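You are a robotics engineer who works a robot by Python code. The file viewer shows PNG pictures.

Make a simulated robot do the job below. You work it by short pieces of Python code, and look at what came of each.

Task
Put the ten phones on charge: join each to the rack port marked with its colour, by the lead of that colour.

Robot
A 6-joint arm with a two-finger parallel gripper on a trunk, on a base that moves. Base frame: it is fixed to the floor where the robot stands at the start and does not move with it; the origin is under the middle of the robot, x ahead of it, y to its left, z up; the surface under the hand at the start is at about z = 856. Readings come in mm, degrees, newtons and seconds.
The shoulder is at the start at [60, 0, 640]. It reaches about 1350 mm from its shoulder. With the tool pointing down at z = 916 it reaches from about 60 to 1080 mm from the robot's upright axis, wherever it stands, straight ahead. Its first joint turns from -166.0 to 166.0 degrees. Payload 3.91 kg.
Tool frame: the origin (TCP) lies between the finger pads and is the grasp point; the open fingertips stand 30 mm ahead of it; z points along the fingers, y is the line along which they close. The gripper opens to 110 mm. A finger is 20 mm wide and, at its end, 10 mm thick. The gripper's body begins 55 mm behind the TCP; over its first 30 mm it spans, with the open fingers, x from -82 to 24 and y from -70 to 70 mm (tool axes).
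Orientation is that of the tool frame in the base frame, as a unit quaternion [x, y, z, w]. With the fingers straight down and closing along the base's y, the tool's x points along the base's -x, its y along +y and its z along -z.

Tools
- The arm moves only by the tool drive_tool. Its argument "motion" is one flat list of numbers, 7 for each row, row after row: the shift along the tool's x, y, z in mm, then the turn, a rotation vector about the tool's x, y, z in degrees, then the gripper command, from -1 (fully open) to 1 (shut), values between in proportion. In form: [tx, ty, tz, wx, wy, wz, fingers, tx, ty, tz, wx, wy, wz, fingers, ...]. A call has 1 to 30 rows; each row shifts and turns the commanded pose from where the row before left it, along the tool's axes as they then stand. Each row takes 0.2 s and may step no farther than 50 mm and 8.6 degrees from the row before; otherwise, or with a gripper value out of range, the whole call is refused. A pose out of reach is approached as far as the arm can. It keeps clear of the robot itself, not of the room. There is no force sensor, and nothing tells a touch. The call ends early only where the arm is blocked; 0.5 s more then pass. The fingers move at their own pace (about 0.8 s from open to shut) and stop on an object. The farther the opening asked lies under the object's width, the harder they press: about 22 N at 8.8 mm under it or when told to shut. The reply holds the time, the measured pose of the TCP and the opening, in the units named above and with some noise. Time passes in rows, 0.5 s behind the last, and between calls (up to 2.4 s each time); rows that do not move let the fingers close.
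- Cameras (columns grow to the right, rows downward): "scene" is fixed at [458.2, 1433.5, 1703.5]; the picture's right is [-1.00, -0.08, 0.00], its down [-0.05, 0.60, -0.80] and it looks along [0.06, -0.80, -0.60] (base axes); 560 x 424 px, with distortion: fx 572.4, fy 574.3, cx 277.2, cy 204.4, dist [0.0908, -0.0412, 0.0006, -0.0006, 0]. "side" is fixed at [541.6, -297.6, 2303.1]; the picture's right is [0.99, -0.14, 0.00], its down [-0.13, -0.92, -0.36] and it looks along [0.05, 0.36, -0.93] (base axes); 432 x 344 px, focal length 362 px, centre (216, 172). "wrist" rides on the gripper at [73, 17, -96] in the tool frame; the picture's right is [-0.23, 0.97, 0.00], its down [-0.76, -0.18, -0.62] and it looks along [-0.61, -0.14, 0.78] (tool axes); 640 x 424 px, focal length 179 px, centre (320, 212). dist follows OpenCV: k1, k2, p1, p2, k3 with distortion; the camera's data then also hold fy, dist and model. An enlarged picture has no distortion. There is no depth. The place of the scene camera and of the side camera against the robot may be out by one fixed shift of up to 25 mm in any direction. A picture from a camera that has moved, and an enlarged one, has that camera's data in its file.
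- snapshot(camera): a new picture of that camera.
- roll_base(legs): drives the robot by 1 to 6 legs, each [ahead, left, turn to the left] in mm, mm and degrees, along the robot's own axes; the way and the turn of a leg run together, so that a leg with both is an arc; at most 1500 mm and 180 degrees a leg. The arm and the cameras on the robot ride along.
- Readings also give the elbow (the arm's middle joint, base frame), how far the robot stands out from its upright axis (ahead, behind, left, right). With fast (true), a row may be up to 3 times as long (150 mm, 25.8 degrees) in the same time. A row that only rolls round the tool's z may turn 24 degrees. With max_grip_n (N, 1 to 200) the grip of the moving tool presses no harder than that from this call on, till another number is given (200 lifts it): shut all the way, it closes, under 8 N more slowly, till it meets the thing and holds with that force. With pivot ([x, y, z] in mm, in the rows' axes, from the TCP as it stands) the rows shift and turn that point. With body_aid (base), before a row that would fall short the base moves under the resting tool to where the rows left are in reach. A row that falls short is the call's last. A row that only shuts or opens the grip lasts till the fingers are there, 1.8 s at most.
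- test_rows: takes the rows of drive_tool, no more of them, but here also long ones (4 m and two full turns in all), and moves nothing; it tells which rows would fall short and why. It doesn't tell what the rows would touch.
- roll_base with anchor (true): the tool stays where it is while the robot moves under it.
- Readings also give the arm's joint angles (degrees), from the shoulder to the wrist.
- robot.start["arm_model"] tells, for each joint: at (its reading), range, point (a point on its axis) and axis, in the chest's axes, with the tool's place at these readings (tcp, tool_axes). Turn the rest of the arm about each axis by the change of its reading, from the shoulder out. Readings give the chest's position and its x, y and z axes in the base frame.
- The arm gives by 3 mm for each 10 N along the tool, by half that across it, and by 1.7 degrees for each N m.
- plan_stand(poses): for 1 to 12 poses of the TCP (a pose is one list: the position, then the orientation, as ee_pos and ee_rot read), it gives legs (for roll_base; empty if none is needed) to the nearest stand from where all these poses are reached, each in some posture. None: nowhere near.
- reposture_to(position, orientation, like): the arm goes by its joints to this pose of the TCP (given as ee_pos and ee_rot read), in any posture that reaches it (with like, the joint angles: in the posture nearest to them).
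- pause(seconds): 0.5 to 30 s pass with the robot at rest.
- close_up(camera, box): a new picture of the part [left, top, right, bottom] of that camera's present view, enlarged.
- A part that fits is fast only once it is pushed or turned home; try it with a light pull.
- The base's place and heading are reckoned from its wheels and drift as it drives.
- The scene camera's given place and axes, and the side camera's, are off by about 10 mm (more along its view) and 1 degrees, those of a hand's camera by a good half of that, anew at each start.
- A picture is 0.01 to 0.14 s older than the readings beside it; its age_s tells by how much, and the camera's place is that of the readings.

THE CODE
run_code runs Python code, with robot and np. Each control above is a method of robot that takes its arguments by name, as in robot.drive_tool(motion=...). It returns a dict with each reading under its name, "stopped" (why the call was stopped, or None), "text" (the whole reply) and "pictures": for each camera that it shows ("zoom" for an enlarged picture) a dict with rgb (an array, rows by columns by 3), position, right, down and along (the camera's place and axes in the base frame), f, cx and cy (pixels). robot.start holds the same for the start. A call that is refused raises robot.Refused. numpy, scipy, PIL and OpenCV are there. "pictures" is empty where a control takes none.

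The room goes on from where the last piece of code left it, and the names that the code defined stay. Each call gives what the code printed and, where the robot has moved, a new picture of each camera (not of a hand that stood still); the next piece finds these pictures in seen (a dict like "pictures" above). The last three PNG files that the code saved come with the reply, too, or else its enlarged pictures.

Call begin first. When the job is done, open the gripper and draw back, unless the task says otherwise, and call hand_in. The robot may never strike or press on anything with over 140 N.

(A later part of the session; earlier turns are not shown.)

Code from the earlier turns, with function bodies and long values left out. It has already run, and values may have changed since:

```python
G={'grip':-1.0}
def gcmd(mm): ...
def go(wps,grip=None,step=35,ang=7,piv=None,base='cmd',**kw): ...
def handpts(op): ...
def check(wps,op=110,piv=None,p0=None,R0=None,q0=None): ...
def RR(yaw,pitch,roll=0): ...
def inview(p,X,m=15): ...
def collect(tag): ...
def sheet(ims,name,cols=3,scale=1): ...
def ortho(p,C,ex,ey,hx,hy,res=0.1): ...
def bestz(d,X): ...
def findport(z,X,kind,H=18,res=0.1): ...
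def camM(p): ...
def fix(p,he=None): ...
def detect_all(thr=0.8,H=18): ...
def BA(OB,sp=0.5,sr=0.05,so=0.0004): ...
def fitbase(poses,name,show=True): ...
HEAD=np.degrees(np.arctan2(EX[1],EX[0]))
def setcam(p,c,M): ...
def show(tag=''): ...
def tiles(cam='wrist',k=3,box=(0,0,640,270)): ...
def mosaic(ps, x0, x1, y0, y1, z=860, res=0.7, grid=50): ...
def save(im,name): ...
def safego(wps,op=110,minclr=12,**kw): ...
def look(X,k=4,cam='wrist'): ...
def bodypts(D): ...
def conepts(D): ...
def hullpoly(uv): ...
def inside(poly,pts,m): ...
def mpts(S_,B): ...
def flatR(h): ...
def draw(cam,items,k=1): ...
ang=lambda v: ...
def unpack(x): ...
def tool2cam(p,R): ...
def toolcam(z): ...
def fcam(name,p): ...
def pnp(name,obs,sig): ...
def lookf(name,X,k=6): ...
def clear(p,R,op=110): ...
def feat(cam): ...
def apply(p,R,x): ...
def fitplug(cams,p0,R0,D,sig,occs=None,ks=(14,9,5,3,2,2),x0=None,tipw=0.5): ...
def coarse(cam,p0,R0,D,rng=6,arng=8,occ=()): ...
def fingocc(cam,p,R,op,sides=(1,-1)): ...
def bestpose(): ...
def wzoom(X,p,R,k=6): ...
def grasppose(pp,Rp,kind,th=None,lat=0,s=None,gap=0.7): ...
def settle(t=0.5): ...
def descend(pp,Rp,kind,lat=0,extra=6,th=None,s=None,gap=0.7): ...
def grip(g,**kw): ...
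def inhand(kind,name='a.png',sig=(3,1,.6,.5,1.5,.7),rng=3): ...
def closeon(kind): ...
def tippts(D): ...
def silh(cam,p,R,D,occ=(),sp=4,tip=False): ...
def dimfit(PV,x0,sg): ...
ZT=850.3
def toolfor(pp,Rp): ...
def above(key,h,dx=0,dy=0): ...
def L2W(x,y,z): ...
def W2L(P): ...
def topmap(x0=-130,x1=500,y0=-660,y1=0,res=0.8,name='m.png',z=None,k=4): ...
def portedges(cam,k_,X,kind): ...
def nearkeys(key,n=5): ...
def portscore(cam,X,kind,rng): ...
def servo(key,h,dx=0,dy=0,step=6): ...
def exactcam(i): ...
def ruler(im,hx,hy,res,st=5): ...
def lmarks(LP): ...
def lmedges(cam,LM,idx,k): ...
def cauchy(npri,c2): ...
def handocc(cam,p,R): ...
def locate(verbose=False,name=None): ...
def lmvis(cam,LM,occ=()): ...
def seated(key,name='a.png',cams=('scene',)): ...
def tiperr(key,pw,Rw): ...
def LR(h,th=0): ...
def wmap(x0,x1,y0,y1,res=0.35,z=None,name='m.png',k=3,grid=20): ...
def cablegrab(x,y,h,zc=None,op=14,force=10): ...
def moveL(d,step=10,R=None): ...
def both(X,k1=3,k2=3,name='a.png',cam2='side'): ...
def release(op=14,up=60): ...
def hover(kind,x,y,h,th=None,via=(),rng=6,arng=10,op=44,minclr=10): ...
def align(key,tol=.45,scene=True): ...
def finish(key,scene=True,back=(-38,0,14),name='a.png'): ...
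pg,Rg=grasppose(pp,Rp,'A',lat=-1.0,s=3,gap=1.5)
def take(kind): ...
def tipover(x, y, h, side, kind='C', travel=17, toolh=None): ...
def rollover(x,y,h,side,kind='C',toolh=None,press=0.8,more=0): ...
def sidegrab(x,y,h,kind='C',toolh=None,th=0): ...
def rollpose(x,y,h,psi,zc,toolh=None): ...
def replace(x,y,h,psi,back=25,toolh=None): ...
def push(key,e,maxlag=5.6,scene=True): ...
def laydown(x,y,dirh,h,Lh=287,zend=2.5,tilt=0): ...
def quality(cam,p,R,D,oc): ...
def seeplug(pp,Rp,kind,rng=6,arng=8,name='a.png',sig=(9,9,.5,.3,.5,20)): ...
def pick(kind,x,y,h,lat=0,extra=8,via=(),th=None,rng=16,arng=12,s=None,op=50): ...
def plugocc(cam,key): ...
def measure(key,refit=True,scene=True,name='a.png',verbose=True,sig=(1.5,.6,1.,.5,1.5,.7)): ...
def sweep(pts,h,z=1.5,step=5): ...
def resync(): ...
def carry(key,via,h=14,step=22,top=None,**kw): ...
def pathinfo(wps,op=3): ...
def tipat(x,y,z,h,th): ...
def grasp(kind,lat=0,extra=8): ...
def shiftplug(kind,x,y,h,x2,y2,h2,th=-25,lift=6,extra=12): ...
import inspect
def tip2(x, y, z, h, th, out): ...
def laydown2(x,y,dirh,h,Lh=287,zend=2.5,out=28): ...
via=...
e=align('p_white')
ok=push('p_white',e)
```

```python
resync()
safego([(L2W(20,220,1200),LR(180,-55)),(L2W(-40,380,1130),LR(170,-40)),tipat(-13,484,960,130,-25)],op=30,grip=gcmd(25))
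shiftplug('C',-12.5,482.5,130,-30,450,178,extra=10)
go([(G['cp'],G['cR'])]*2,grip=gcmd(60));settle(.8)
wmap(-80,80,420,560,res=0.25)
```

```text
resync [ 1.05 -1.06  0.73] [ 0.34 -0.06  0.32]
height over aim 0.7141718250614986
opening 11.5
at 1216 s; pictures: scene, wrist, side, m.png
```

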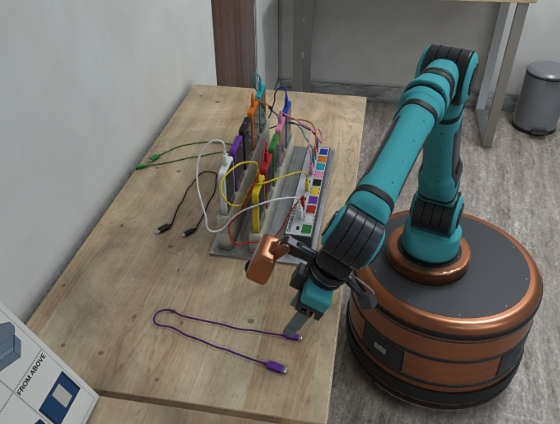

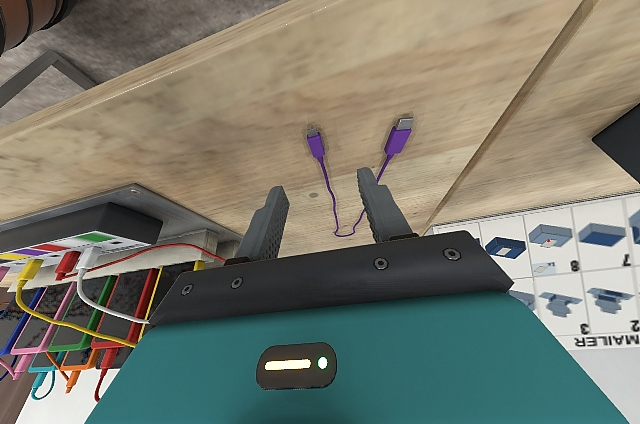

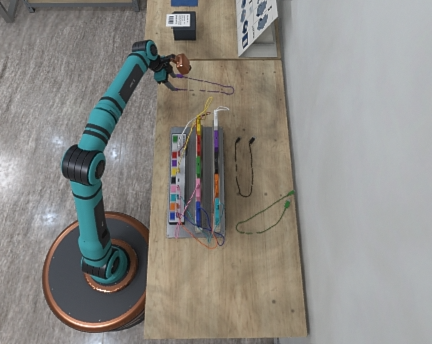

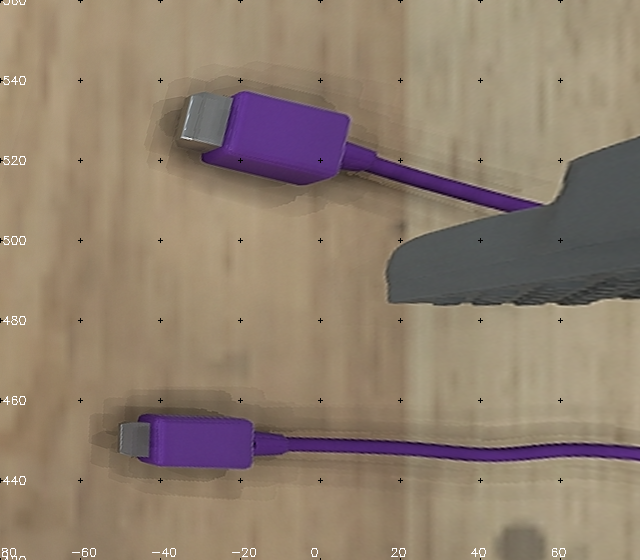

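```python
shiftplug('C',-30,449,178,-40,375,185,extra=12)
shiftplug('A',-10.5,525,166,-35,430,178,extra=12)
go([(G['cp'],G['cR'])]*2,grip=gcmd(80));settle(.8)
wmap(-90,70,340,480,res=0.25)
```

```text
height over aim -0.3638264631091488
opening 11.6
height over aim 1.0168514343087054
opening 14.7
at 1243 s; pictures: scene, wrist, side, m.png
```

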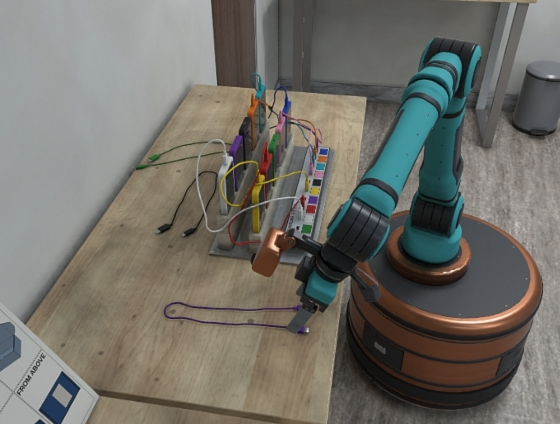

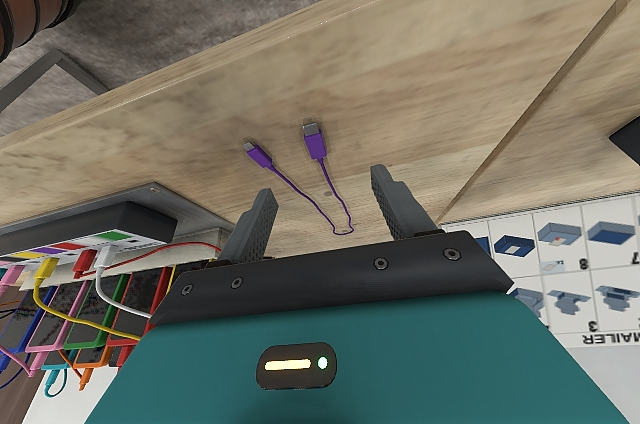

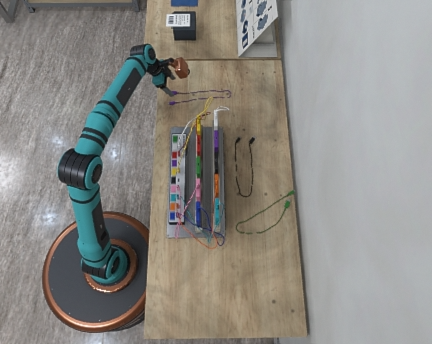

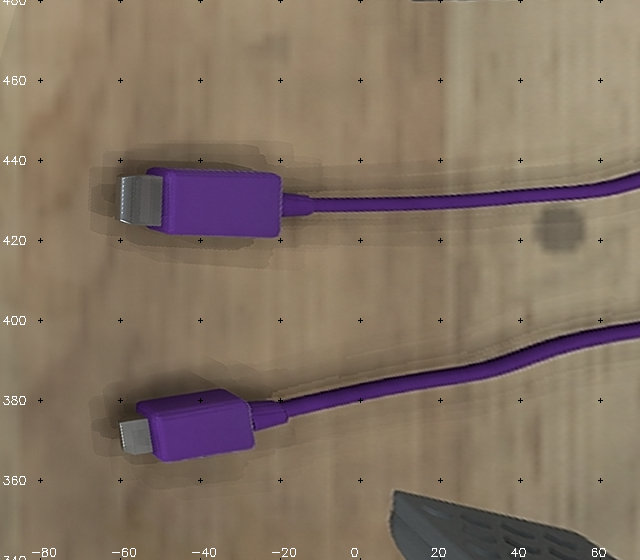

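```python
pick('C',-42,374,187,via=[tipat(-40,390,960,184,0)],rng=8,arng=12,op=44)
via=[(L2W(-45,375,960),LR(182,5)),(L2W(-35,340,1080),LR(180,-35)),(L2W(10,240,1165),LR(180,-55)),(L2W(60,120,1165),LR(180,-62)),(L2W(105,95,1150),LR(180,-62))]
carry('p_purple',via,top=35)
```

```text
plug [-43.33 374.24 854.47] -171.1 q 0.98 tilt [-0.06  0.05] off [0.52 0.54 0.86]
local [-43.33 374.24 854.47] -171.1
plug [-43.29 374.25 854.21] -171.4 q 0.96 tilt [ 0.06 -0.05] off [0.89 0.22 1.31]
plug [-42.93 374.47 854.12] -171.5 q 0.92 tilt [ 0.06 -0.07] off [-0.49  0.45  1.38]
open 19.9 corner in plug frame [3.56 0.1  0.89]
in hand [ 9.55 -0.22 35.96] tilt 28.2 {'n': 142, 'inl': 0.85, 'med': 0.17, 'x': array([-0.03,  0.22,  0.86,  0.15,  0.28,  0.73])} open 11.7
loc {'n': 86, 'inl': 0.78, 'med': 0.18, 'x': array([-0.33,  0.64, -0.23,  0.09,  0.  , -0.01])}
fit 0.81 [ 0.07 -0.01 -0.79  0.   -0.76 -0.39] rel [ 9.25 -0.21 36.68] 27.5
tip [ 2.98  1.58 14.03] ang [-0.03  0.82  0.09] offz 2.0 loc 86 0.78
at 1261 s; pictures: scene, wrist, side, a.png
```

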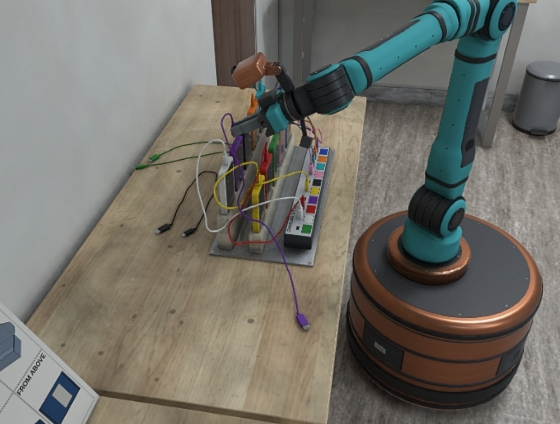

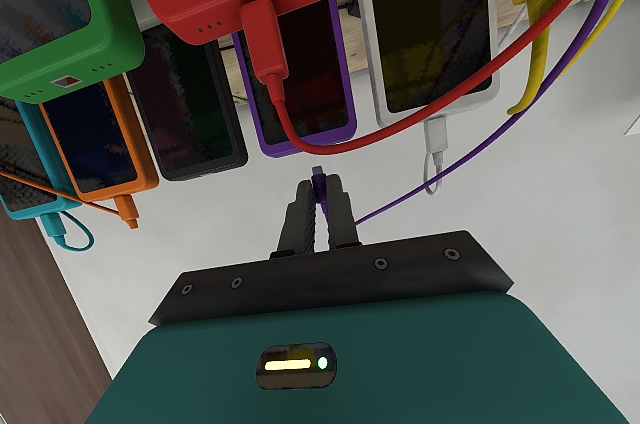

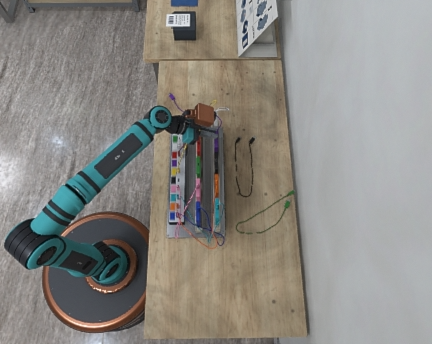

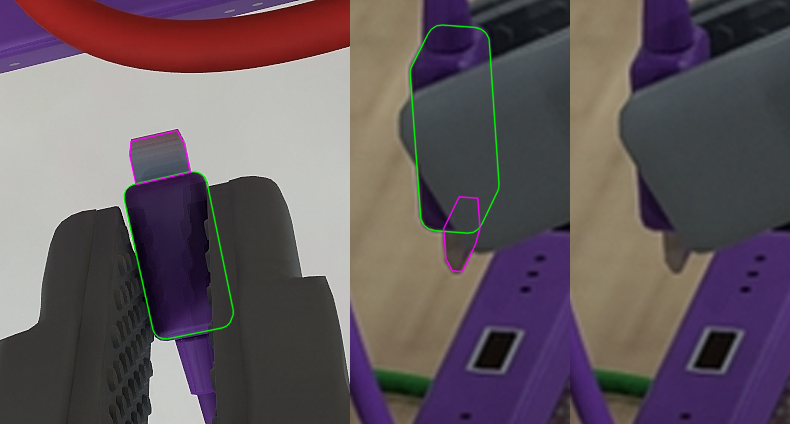

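```python
e=align('p_purple');print(G['fit']['inl'])
```

```text
tip [-1.65  0.67  3.52] ang [0.04 0.08 0.07] offz 1.6 loc 102 0.83
tip [-0.11 -0.32  1.56] ang [0.14 0.15 0.08] offz 1.1 loc 102 0.8
0.77
at 1264 s; pictures: scene, wrist, side, a.png
```

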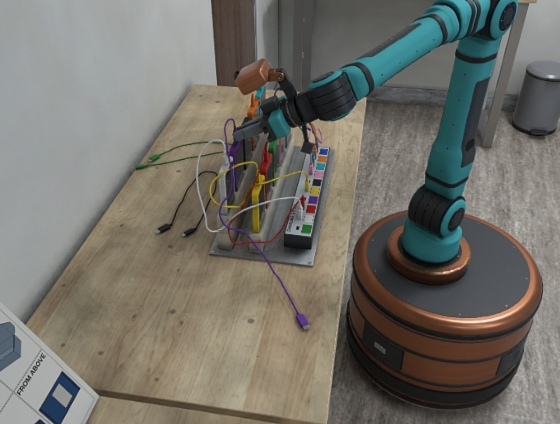

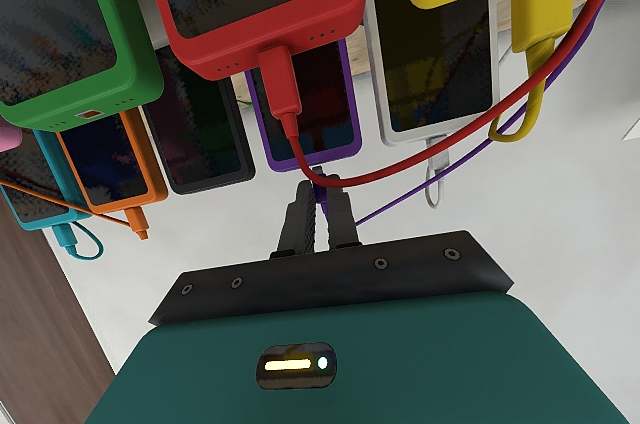

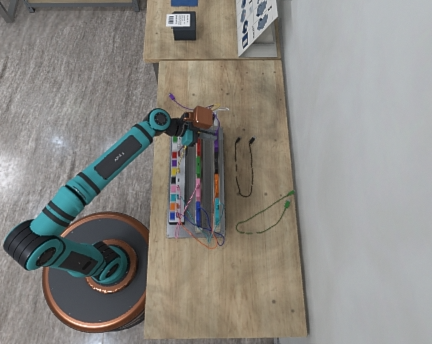

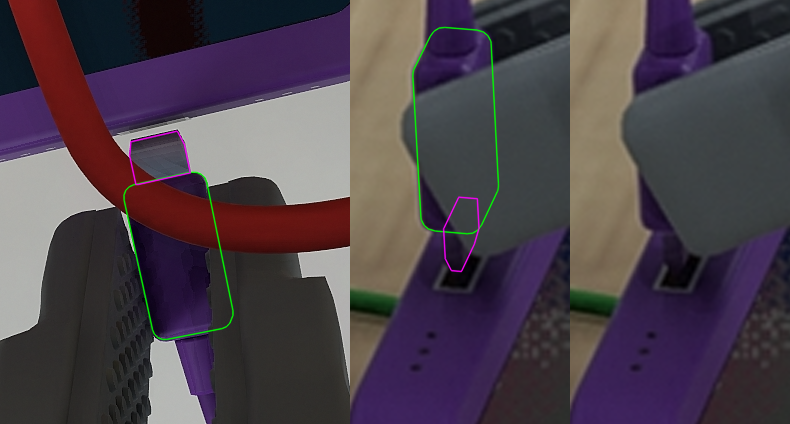

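```python
ok=push('p_purple',e)
print(ok)
if ok: finish('p_purple',back=(-32,0,28))
```

```text
tip [-0.13 -0.52 -1.16] ang [ 0.17 -0.16  0.09] offz 2.8 loc 102 0.75
tip [-1.55 -0.89 -1.7 ] ang [ 0.19 -0.34  0.19] offz 3.9 loc 91 0.81
tip [-1.39 -0.65 -3.22] ang [ 0.3  -0.52  0.22] offz 4.8 loc 97 0.85
tip [-1.18 -0.48 -6.1 ] ang [ 0.31 -0.46  0.15] offz 4.2 loc 109 0.71
tip [-0.37 -0.14 -6.18] ang [ 0.22 -0.49 -0.01] offz 6.6 loc 112 0.81
end: proud by 0.07, lag 5.5, slip 0.33
True
pull: tip [ 0.19 -1.1  -5.49] ang [0.2  0.32 0.02] offz 1.2 loc 91 0.67
p_purple front face [-0.1  -0.22  0.05] angles [ 0.13 -0.08  0.87] 0.96
at 1280 s; pictures: scene, wrist, side, a.png
```

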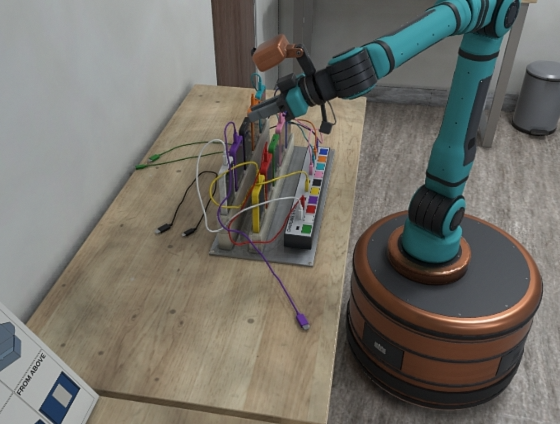

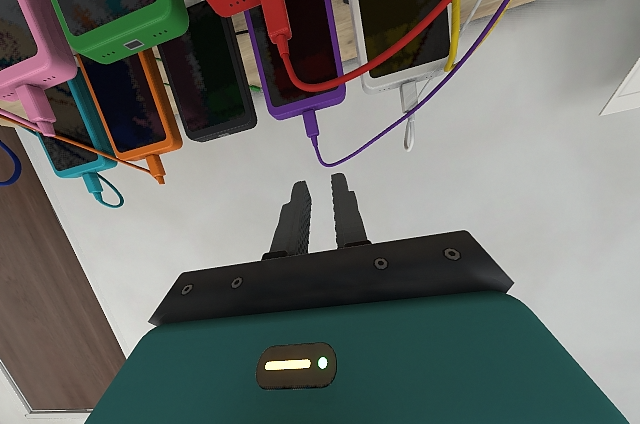

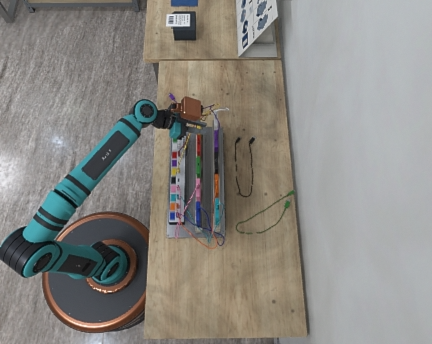

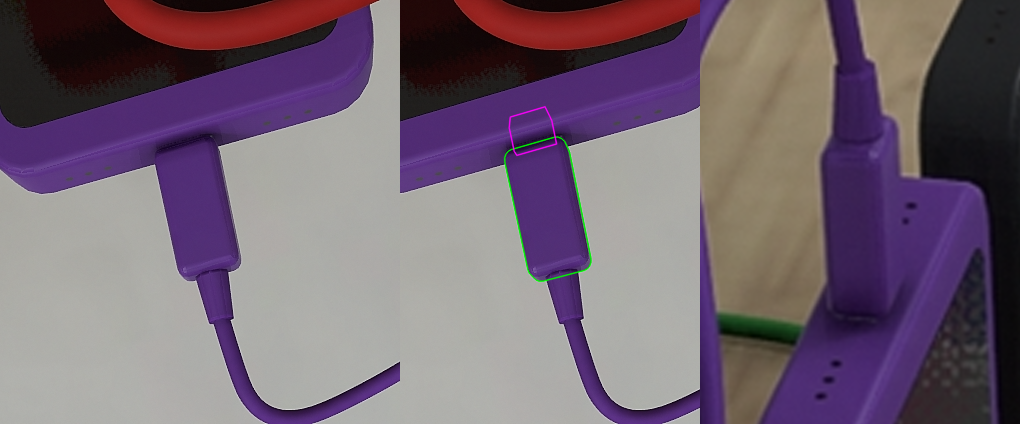

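```python
resync()
safego([(L2W(10,120,1200),LR(180,-55)),(L2W(-50,300,1170),LR(175,-50)),tipat(-45,410,1050,150,-35),tipat(-42,415,915,122,-25)],op=70,grip=gcmd(70));settle(.8)
wmap(-100,60,320,460,res=0.25)
both(L2W(50,290,920),2.5,3)
```

```text
resync [-1.2   3.22  0.71] [-0.44  0.1  -0.21]
at 1285 s; pictures: scene, wrist, side, m.png, a.png
```

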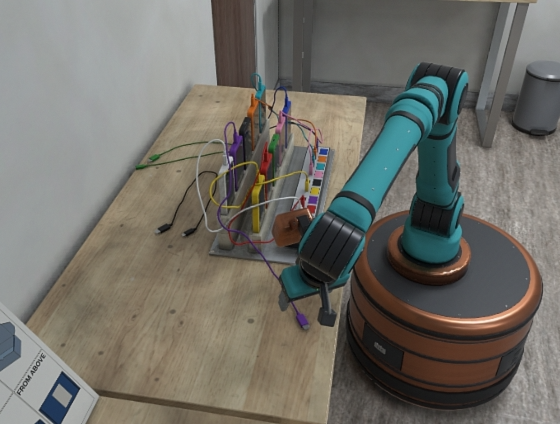

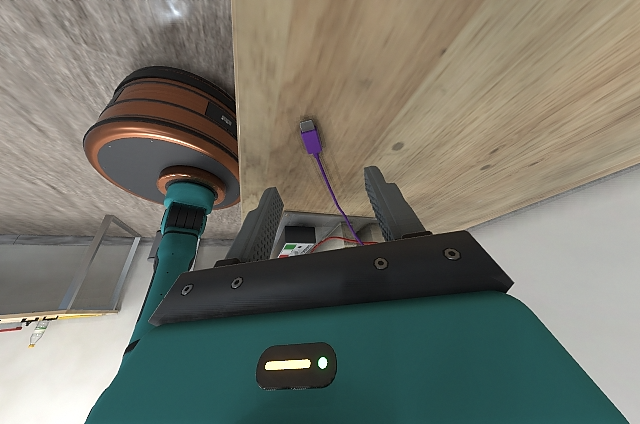

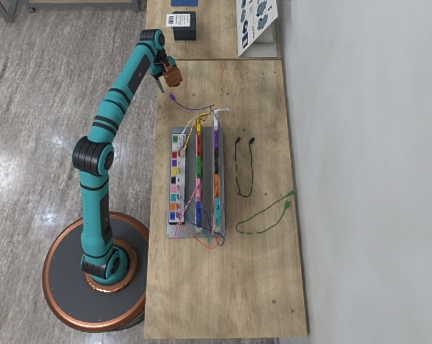

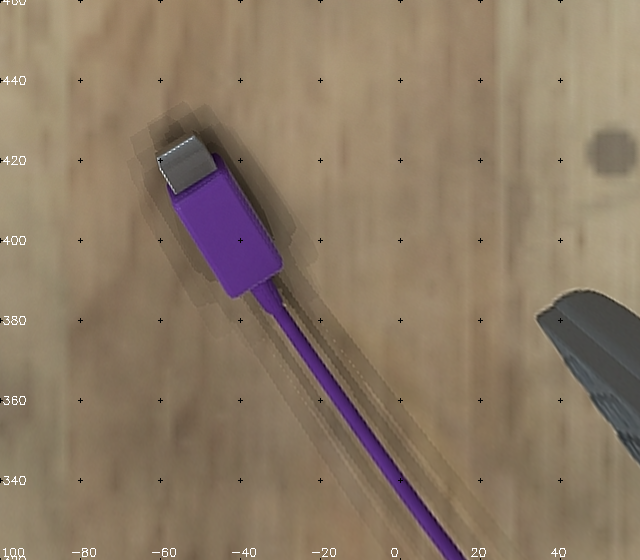

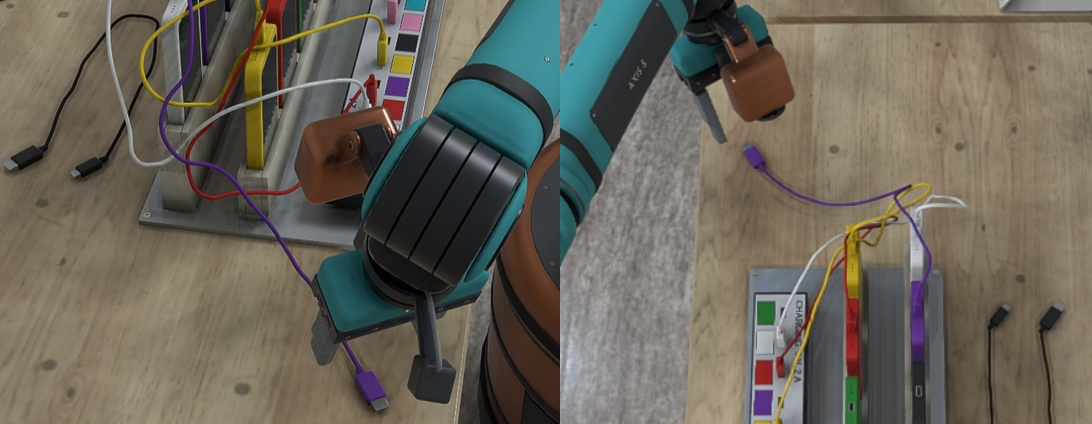

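```python
shiftplug('A',-45,404,120,-42,392,180,extra=12)
pick('A',-41,392,177,via=[tipat(-42,392,960,180,0)],rng=8,arng=16,op=44)
```

```text
height over aim 0.3614768103947199
opening 15.2
plug [-44.18 392.92 854.78] 165.9 q 0.17 tilt [-0. -0.] off [ 1.47 -1.99  2.11]
local [-44.18 392.92 854.78] 165.9
Traceback (most recent call last):
  File "code135", line 2, in <module>
    pick('A',-41,392,177,via=[tipat(-42,392,960,180,0)],rng=8,arng=16,op=44)
    ~~~~^^^^^^^^^^^^^^^^^^^^^^^^^^^^^^^^^^^^^^^^^^^^^^^^^^^^^^^^^^^^^^^^^^^^
  File "code79", line 12, in pick
    assert G['q']>.7,'poor fit'
           ^^^^^^^^^
AssertionError: poor fit
at 1301 s; pictures: scene, wrist, side, a.png
```

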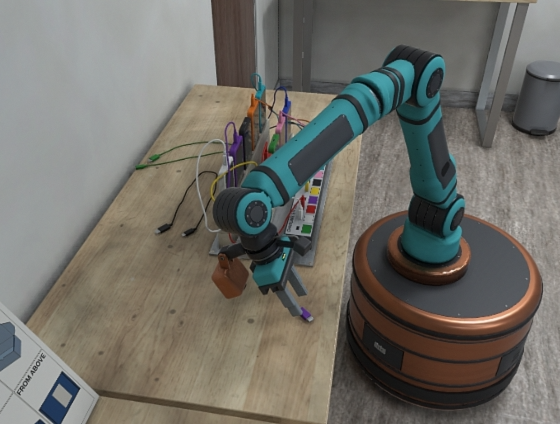

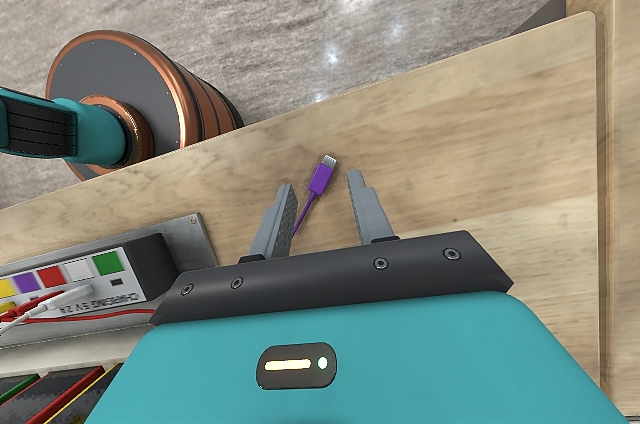

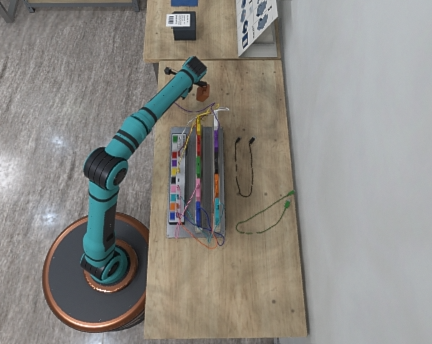

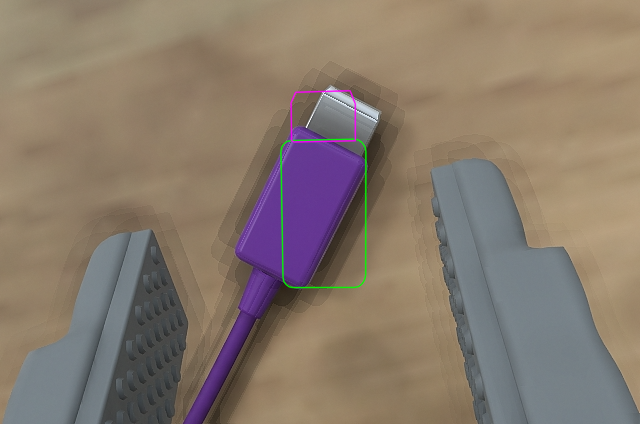

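```python
hover('A',-44,393,139,rng=6,arng=12,op=44)
pg,Rg=grasppose(*G['pl'],'A');print(clear(pg,Rg,24))
both(L2W(50,290,920),2.5,3,name='b.png')
```

```text
Traceback (most recent call last):
  File "code136", line 1, in <module>
    hover('A',-44,393,139,rng=6,arng=12,op=44)
    ~~~~~^^^^^^^^^^^^^^^^^^^^^^^^^^^^^^^^^^^^^
  File "code57", line 4, in hover
    safego(list(via)+[(pg+[0,0,80],Rg),(pg+[0,0,24],Rg)],op=op,grip=gcmd(op),minclr=minclr);settle(.8)
    ~~~~~~^^^^^^^^^^^^^^^^^^^^^^^^^^^^^^^^^^^^^^^^^^^^^^^^^^^^^^^^^^^^^^^^^^^^^^^^^^^^^^^^^
  File "code17", line 27, in safego
    raise RuntimeError('unsafe %s'%c)
RuntimeError: unsafe {'clr': array([ 62.84,   9.04,  56.88,  24.7 , 321.6 ]), 'marg': array([112.92,  95.67,  57.08, 134.72,  25.64,  79.75]), 'dq': np.float64(5.1), 'q5': np.float64(71.8), 'q': array([-50.63,  16.4 ,  89.92,  29.28,  71.76,  89.44])}
at 1301 s; pictures: none, as the robot has not moved
```

```python
pp,Rp=seeplug(L2W(-44,393,ZT+4.5)+flatR(139+HEAD)[:,0]*13.9,flatR(139+HEAD),'A',6,12,sig=(9,9,.3,.3,.5,20))
c_=W2L(pp-Rp[:,0]*13.87);h_=ang(Rp[:,0])-HEAD;print(c_,h_,G['q'])
assert G['q']>.7
safego([tipat(-44,393,950,165,5),tipat(-44,393,950,h_,-25)],op=44)
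shiftplug('A',c_[0],c_[1],h_,-60,350,178,extra=12)
go([(G['cp'],G['cR'])]*2,grip=gcmd(70));settle(.8)
wmap(-110,50,280,420,res=0.25)
```

```text
plug [-46.39 388.89 855.24] 138.4 q 1.0 tilt [-0.23  0.35] off [ 1.47 -1.99  2.11]
[-46.38 388.88 855.24] 138.38659938670614 1.0
height over aim -0.15049696491678333
opening 14.9
at 1317 s; pictures: scene, wrist, side, a.png, m.png
```

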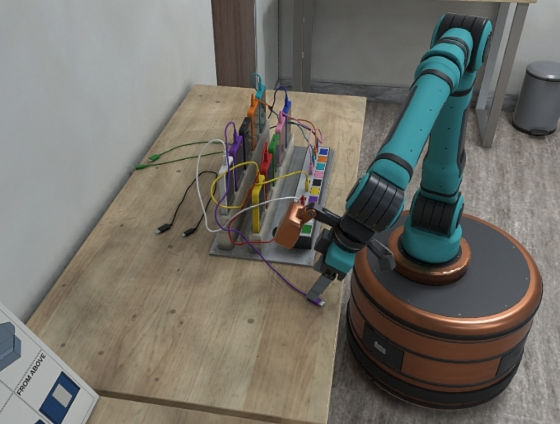

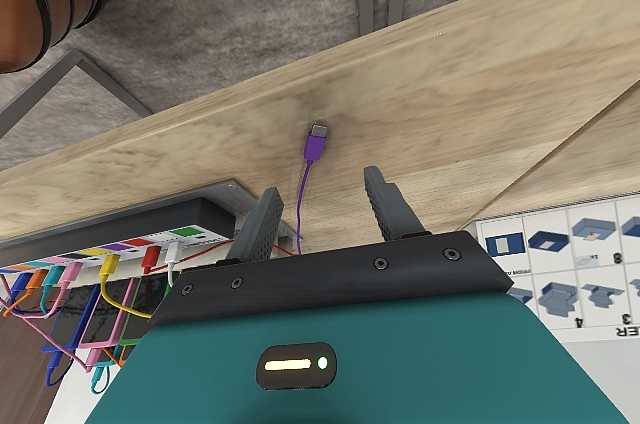

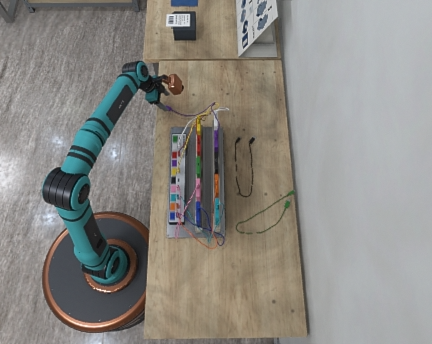

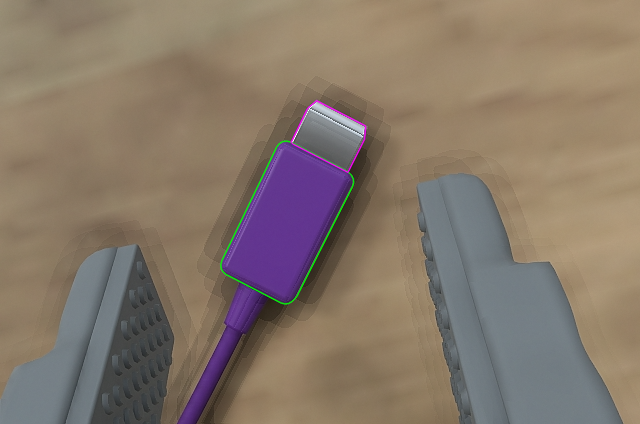

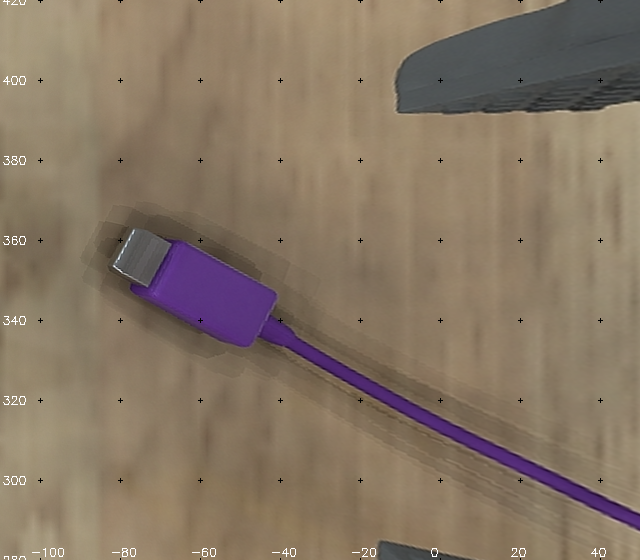

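```python
for (x,y,hh) in ((-60,347,152),(0,455,115),(0,455,130),(20,460,110),(-20,450,130)):
    Rp=flatR(hh+HEAD);pp=L2W(x,y,ZT+4.5)+Rp[:,0]*13.9;pg,Rg=grasppose(pp,Rp,'A');print(x,y,hh,np.round(clear(pg,Rg,44)))
shiftplug('A',-60.5,347,152,0,455,135,extra=12)
go([(G['cp'],G['cR'])]*2,grip=gcmd(70));settle(.8)
wmap(-60,100,370,510,res=0.25)
```

```text
-60 347 152 [ 46.  -6.  48.   1. 347.]
0 455 115 [ 82.  47.  77.   1. 355.]
0 455 130 [110.  54.  77.   1. 320.]
20 460 110 [ 84.  47.  70.   1. 346.]
-20 450 130 [ 98.  49.  86.   1. 340.]
height over aim 0.1732185362080827
opening 15.2
at 1333 s; pictures: scene, wrist, side, m.png
```

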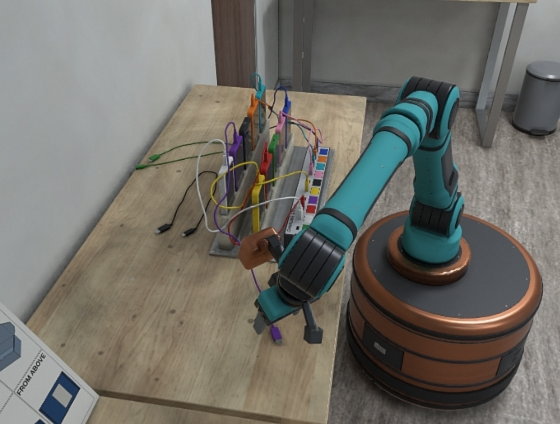

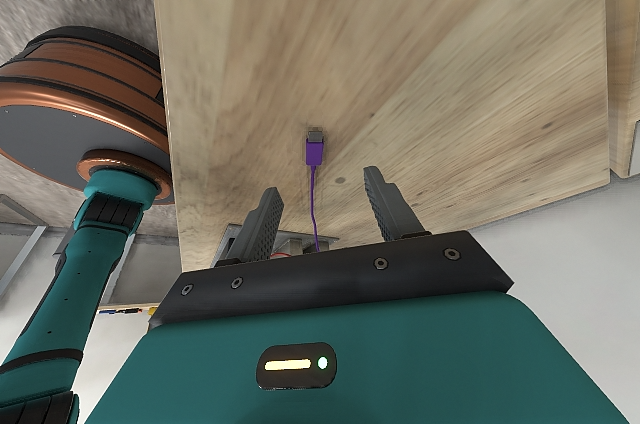

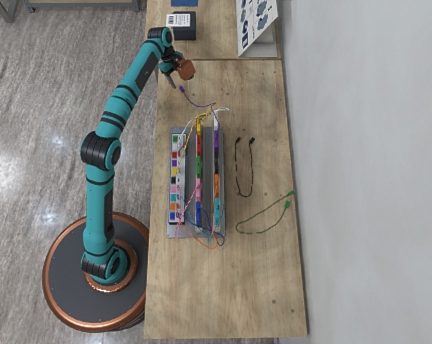

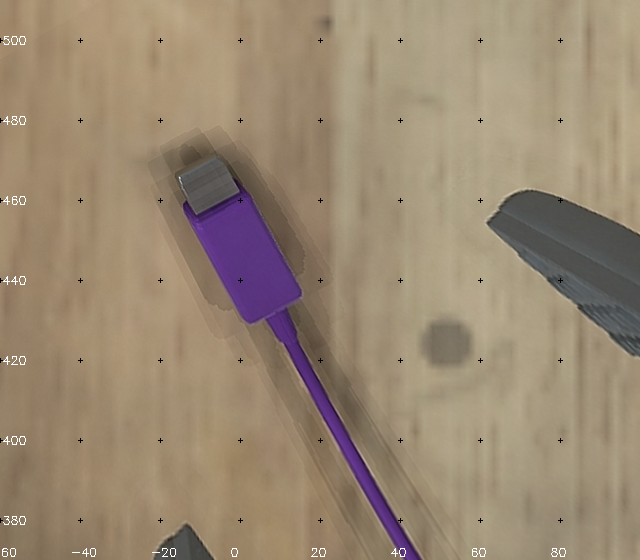

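```python
hover('A',0,448,119,via=[tipat(0,448,960,122,0)],rng=8,arng=12,op=44)
both(L2W(60,320,900),2.5,3,name='b.png')
```

```text
plug [  0.1  446.45 855.41] 117.8 q 1.0 tilt [-0.15  0.45] off [-1.32 -2.54  2.92]
local [  0.1  446.45 855.41] 117.8
at 1337 s; pictures: scene, wrist, side, a.png, b.png
```

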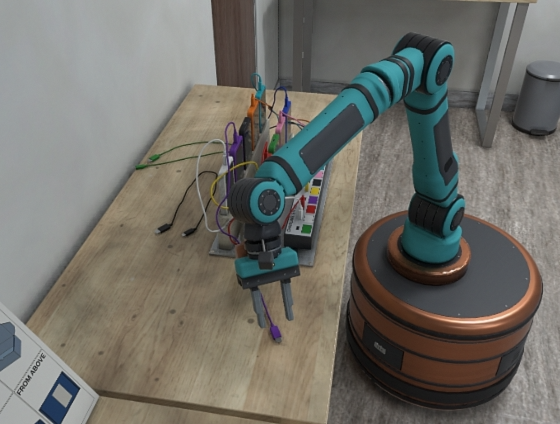

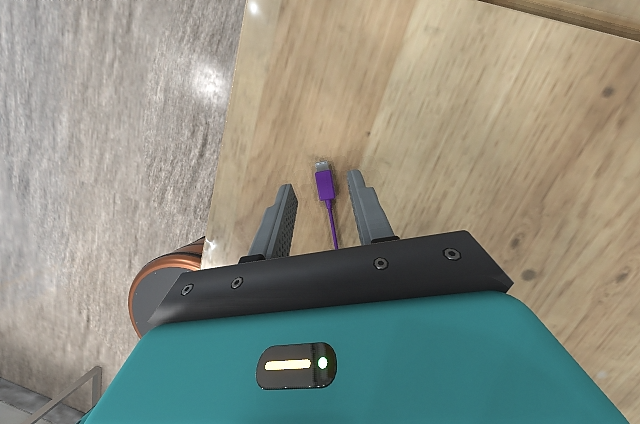

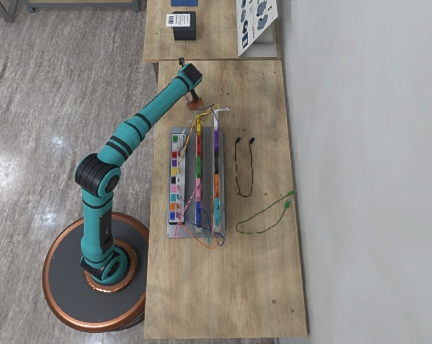

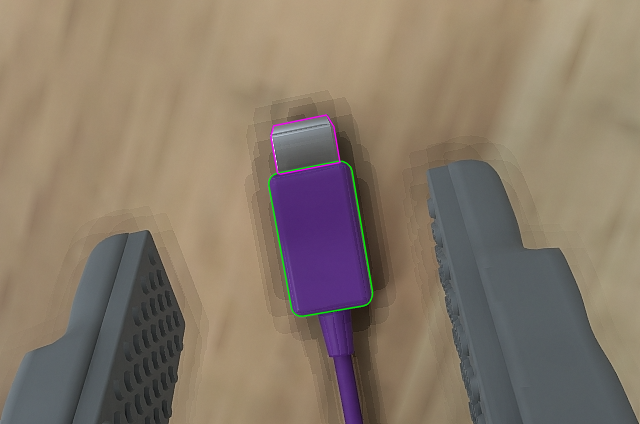

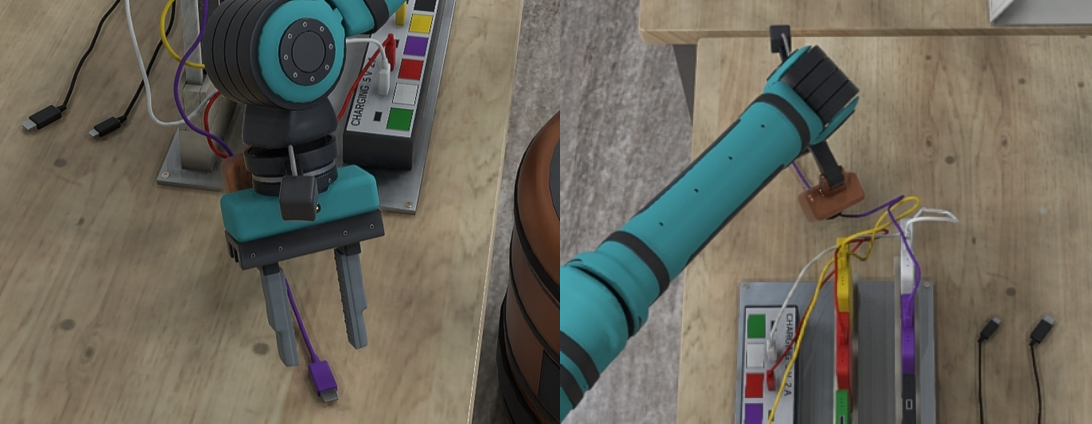

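```python
grasp('A')
safego([(L2W(-5,420,970),LR(135,10)),(L2W(-40,350,1040),LR(170,-30)),(L2W(-55,220,1060),LR(180,-58)),(L2W(-55,110,1030),LR(180,-62))],op=16,step=22,ang=6);settle(.8)
both(L2W(60,190,980),2.5,3,name='b.png')
```

```text
plug [  1.46 444.28 854.99] 118.4 q 1.0 tilt [0.02 0.1 ] off [-0.58 -2.74  2.36]
plug [  1.66 443.29 855.08] 118.3 q 1.0 tilt [0.02 0.03] off [-1.28 -1.08  2.79]
open 23.8 corner in plug frame [ 7.85 -0.38  0.77]
in hand [ 9.22  0.   36.29] tilt 28.7 {'n': 185, 'inl': 0.75, 'med': 0.31, 'x': array([-0., -0.,  0.,  0.,  0.,  0.])} open 15.0
at 1349 s; pictures: scene, wrist, side, a.png, b.png
```

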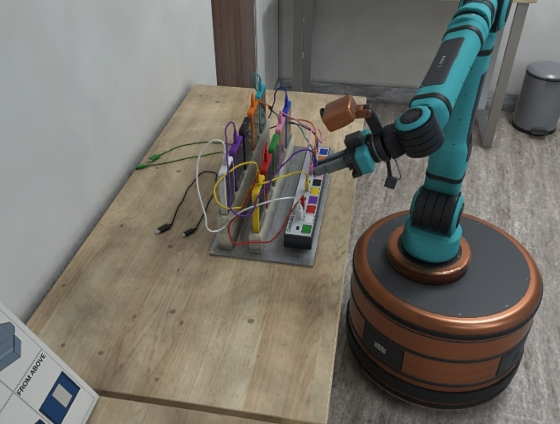

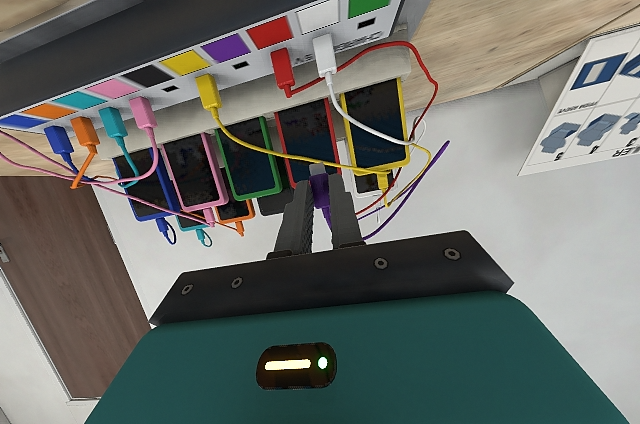

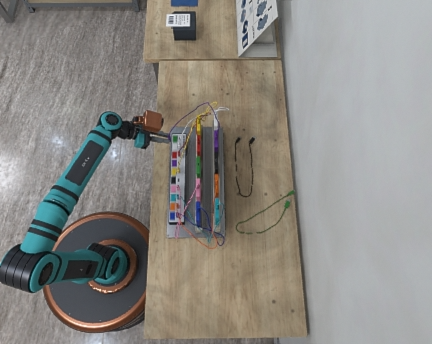

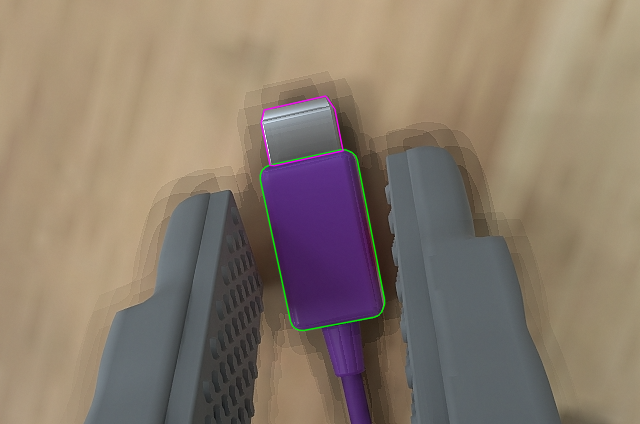

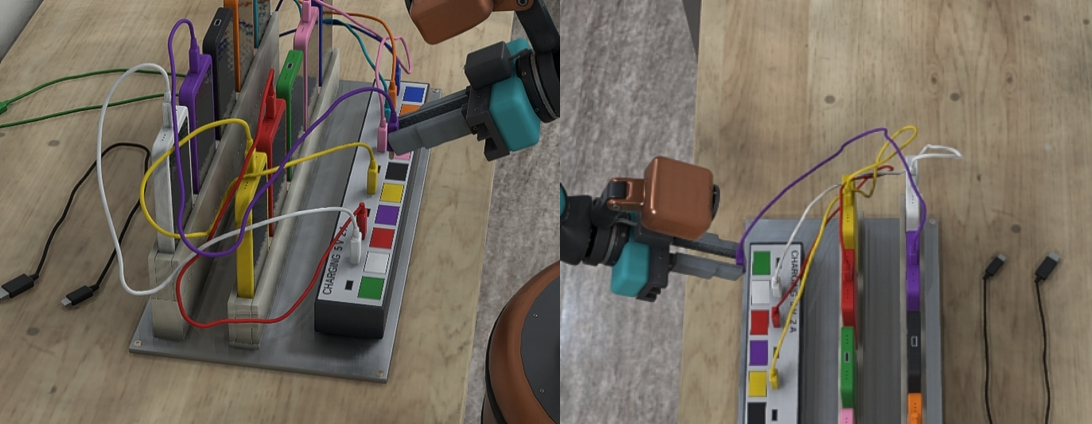

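```python
carry('r_purple',[(L2W(-52,62,990),LR(180,-62)),(L2W(-40,57,968),LR(180,-62))],top=12)
e=align('r_purple');print(G['fit']['inl'])
```

```text
loc {'n': 171, 'inl': 0.83, 'med': 0.22, 'x': array([-0.56,  0.31,  0.05, -0.04,  0.  , -0.04])}
fit 0.75 [ 0.11 -0.01 -0.04  0.09 -1.87  0.08] rel [ 9.3   0.01 36.38] 26.8
tip [ 1.83  1.18 11.49] ang [0.34 1.86 0.1 ] offz 0.9 loc 171 0.83
tip [0.03 1.18 2.01] ang [-0.33  0.36 -0.15] offz -1.0 loc 155 0.81
tip [-0.62 -0.53  1.84] ang [-0.2   0.06 -0.33] offz -1.2 loc 158 0.81
tip [0.5  0.26 1.7 ] ang [ 0.31 -0.48 -0.56] offz -1.5 loc 158 0.8
tip [ 0.08 -0.23  2.3 ] ang [-0.31  0.29 -0.07] offz -0.7 loc 160 0.76
0.82
at 1358 s; pictures: scene, wrist, side, a.png
```

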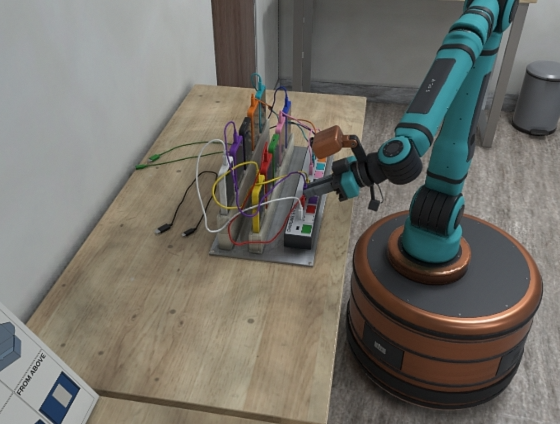

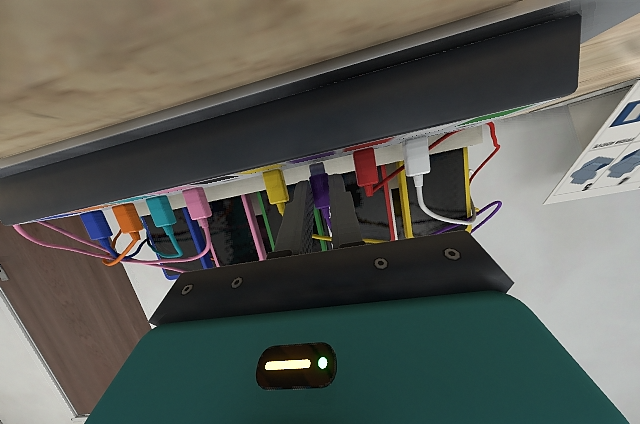

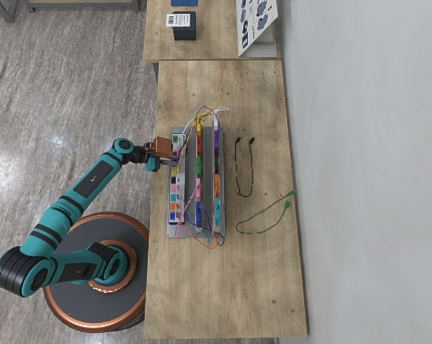

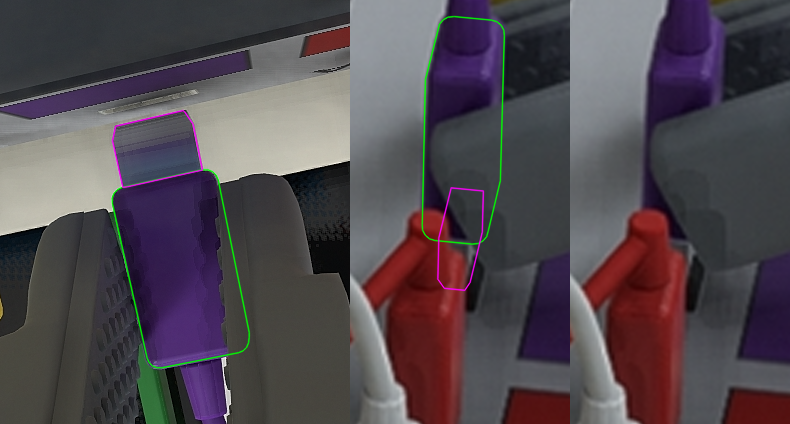

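```python
ok=push('r_purple',e)
print(ok)
if ok: finish('r_purple')
```

```text
tip [-0.54 -1.03 -0.46] ang [-0.51  0.22 -0.01] offz 1.8 loc 45 0.53
tip [-0.72 -0.96 -1.14] ang [-0.46  0.19  0.05] offz 2.9 loc 43 0.58
NOT ENTERED
False
at 1363 s; pictures: scene, wrist, side, a.png
```

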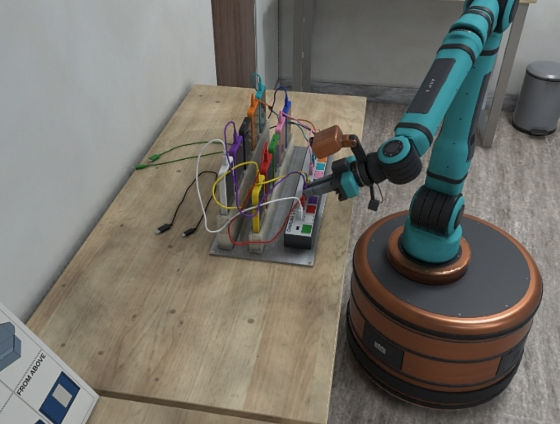

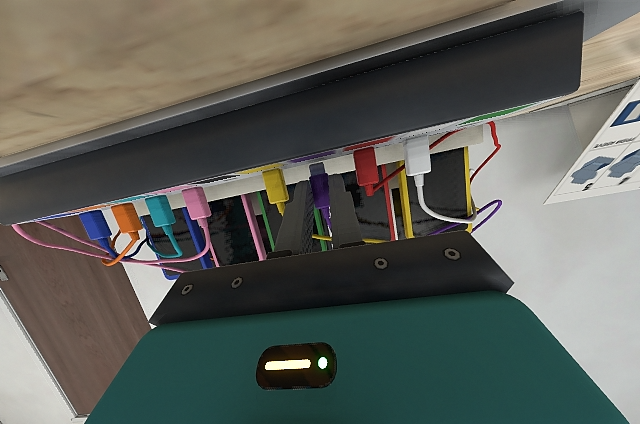

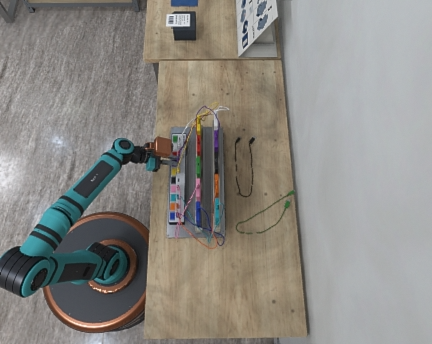

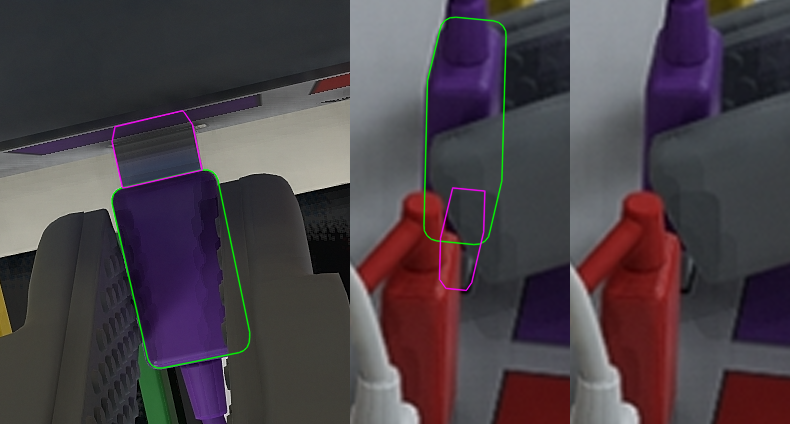

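```python
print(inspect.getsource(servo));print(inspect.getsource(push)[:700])
e,a=measure('r_purple',verbose=False)
for i in range(5):
    servo('r_purple',1.4,step=2);e,a=measure('r_purple',verbose=False)
    if abs(e[0])<.4 and -0.1<e[1]<.5 and e[2]>.3: break
```

```text
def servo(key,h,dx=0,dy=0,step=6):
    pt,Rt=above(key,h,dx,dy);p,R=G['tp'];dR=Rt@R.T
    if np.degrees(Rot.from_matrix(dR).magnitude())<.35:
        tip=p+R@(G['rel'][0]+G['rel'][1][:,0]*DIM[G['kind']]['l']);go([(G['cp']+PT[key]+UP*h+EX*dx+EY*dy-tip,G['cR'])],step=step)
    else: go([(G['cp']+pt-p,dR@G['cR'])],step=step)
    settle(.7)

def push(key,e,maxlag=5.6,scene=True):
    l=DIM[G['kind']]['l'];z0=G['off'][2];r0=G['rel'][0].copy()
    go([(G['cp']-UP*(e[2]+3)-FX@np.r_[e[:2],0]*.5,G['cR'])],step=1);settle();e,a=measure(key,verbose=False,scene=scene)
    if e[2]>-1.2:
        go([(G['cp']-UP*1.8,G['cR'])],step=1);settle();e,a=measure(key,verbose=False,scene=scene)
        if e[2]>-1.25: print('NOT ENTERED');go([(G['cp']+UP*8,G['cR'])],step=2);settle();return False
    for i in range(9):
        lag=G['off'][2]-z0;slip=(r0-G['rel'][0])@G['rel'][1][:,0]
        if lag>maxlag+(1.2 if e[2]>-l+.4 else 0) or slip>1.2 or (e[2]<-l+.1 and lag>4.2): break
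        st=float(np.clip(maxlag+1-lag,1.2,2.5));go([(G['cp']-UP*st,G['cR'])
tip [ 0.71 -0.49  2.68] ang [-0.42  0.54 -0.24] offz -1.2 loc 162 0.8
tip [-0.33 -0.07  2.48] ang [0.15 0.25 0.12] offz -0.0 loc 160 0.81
at 1364 s; pictures: scene, wrist, side, a.png
```

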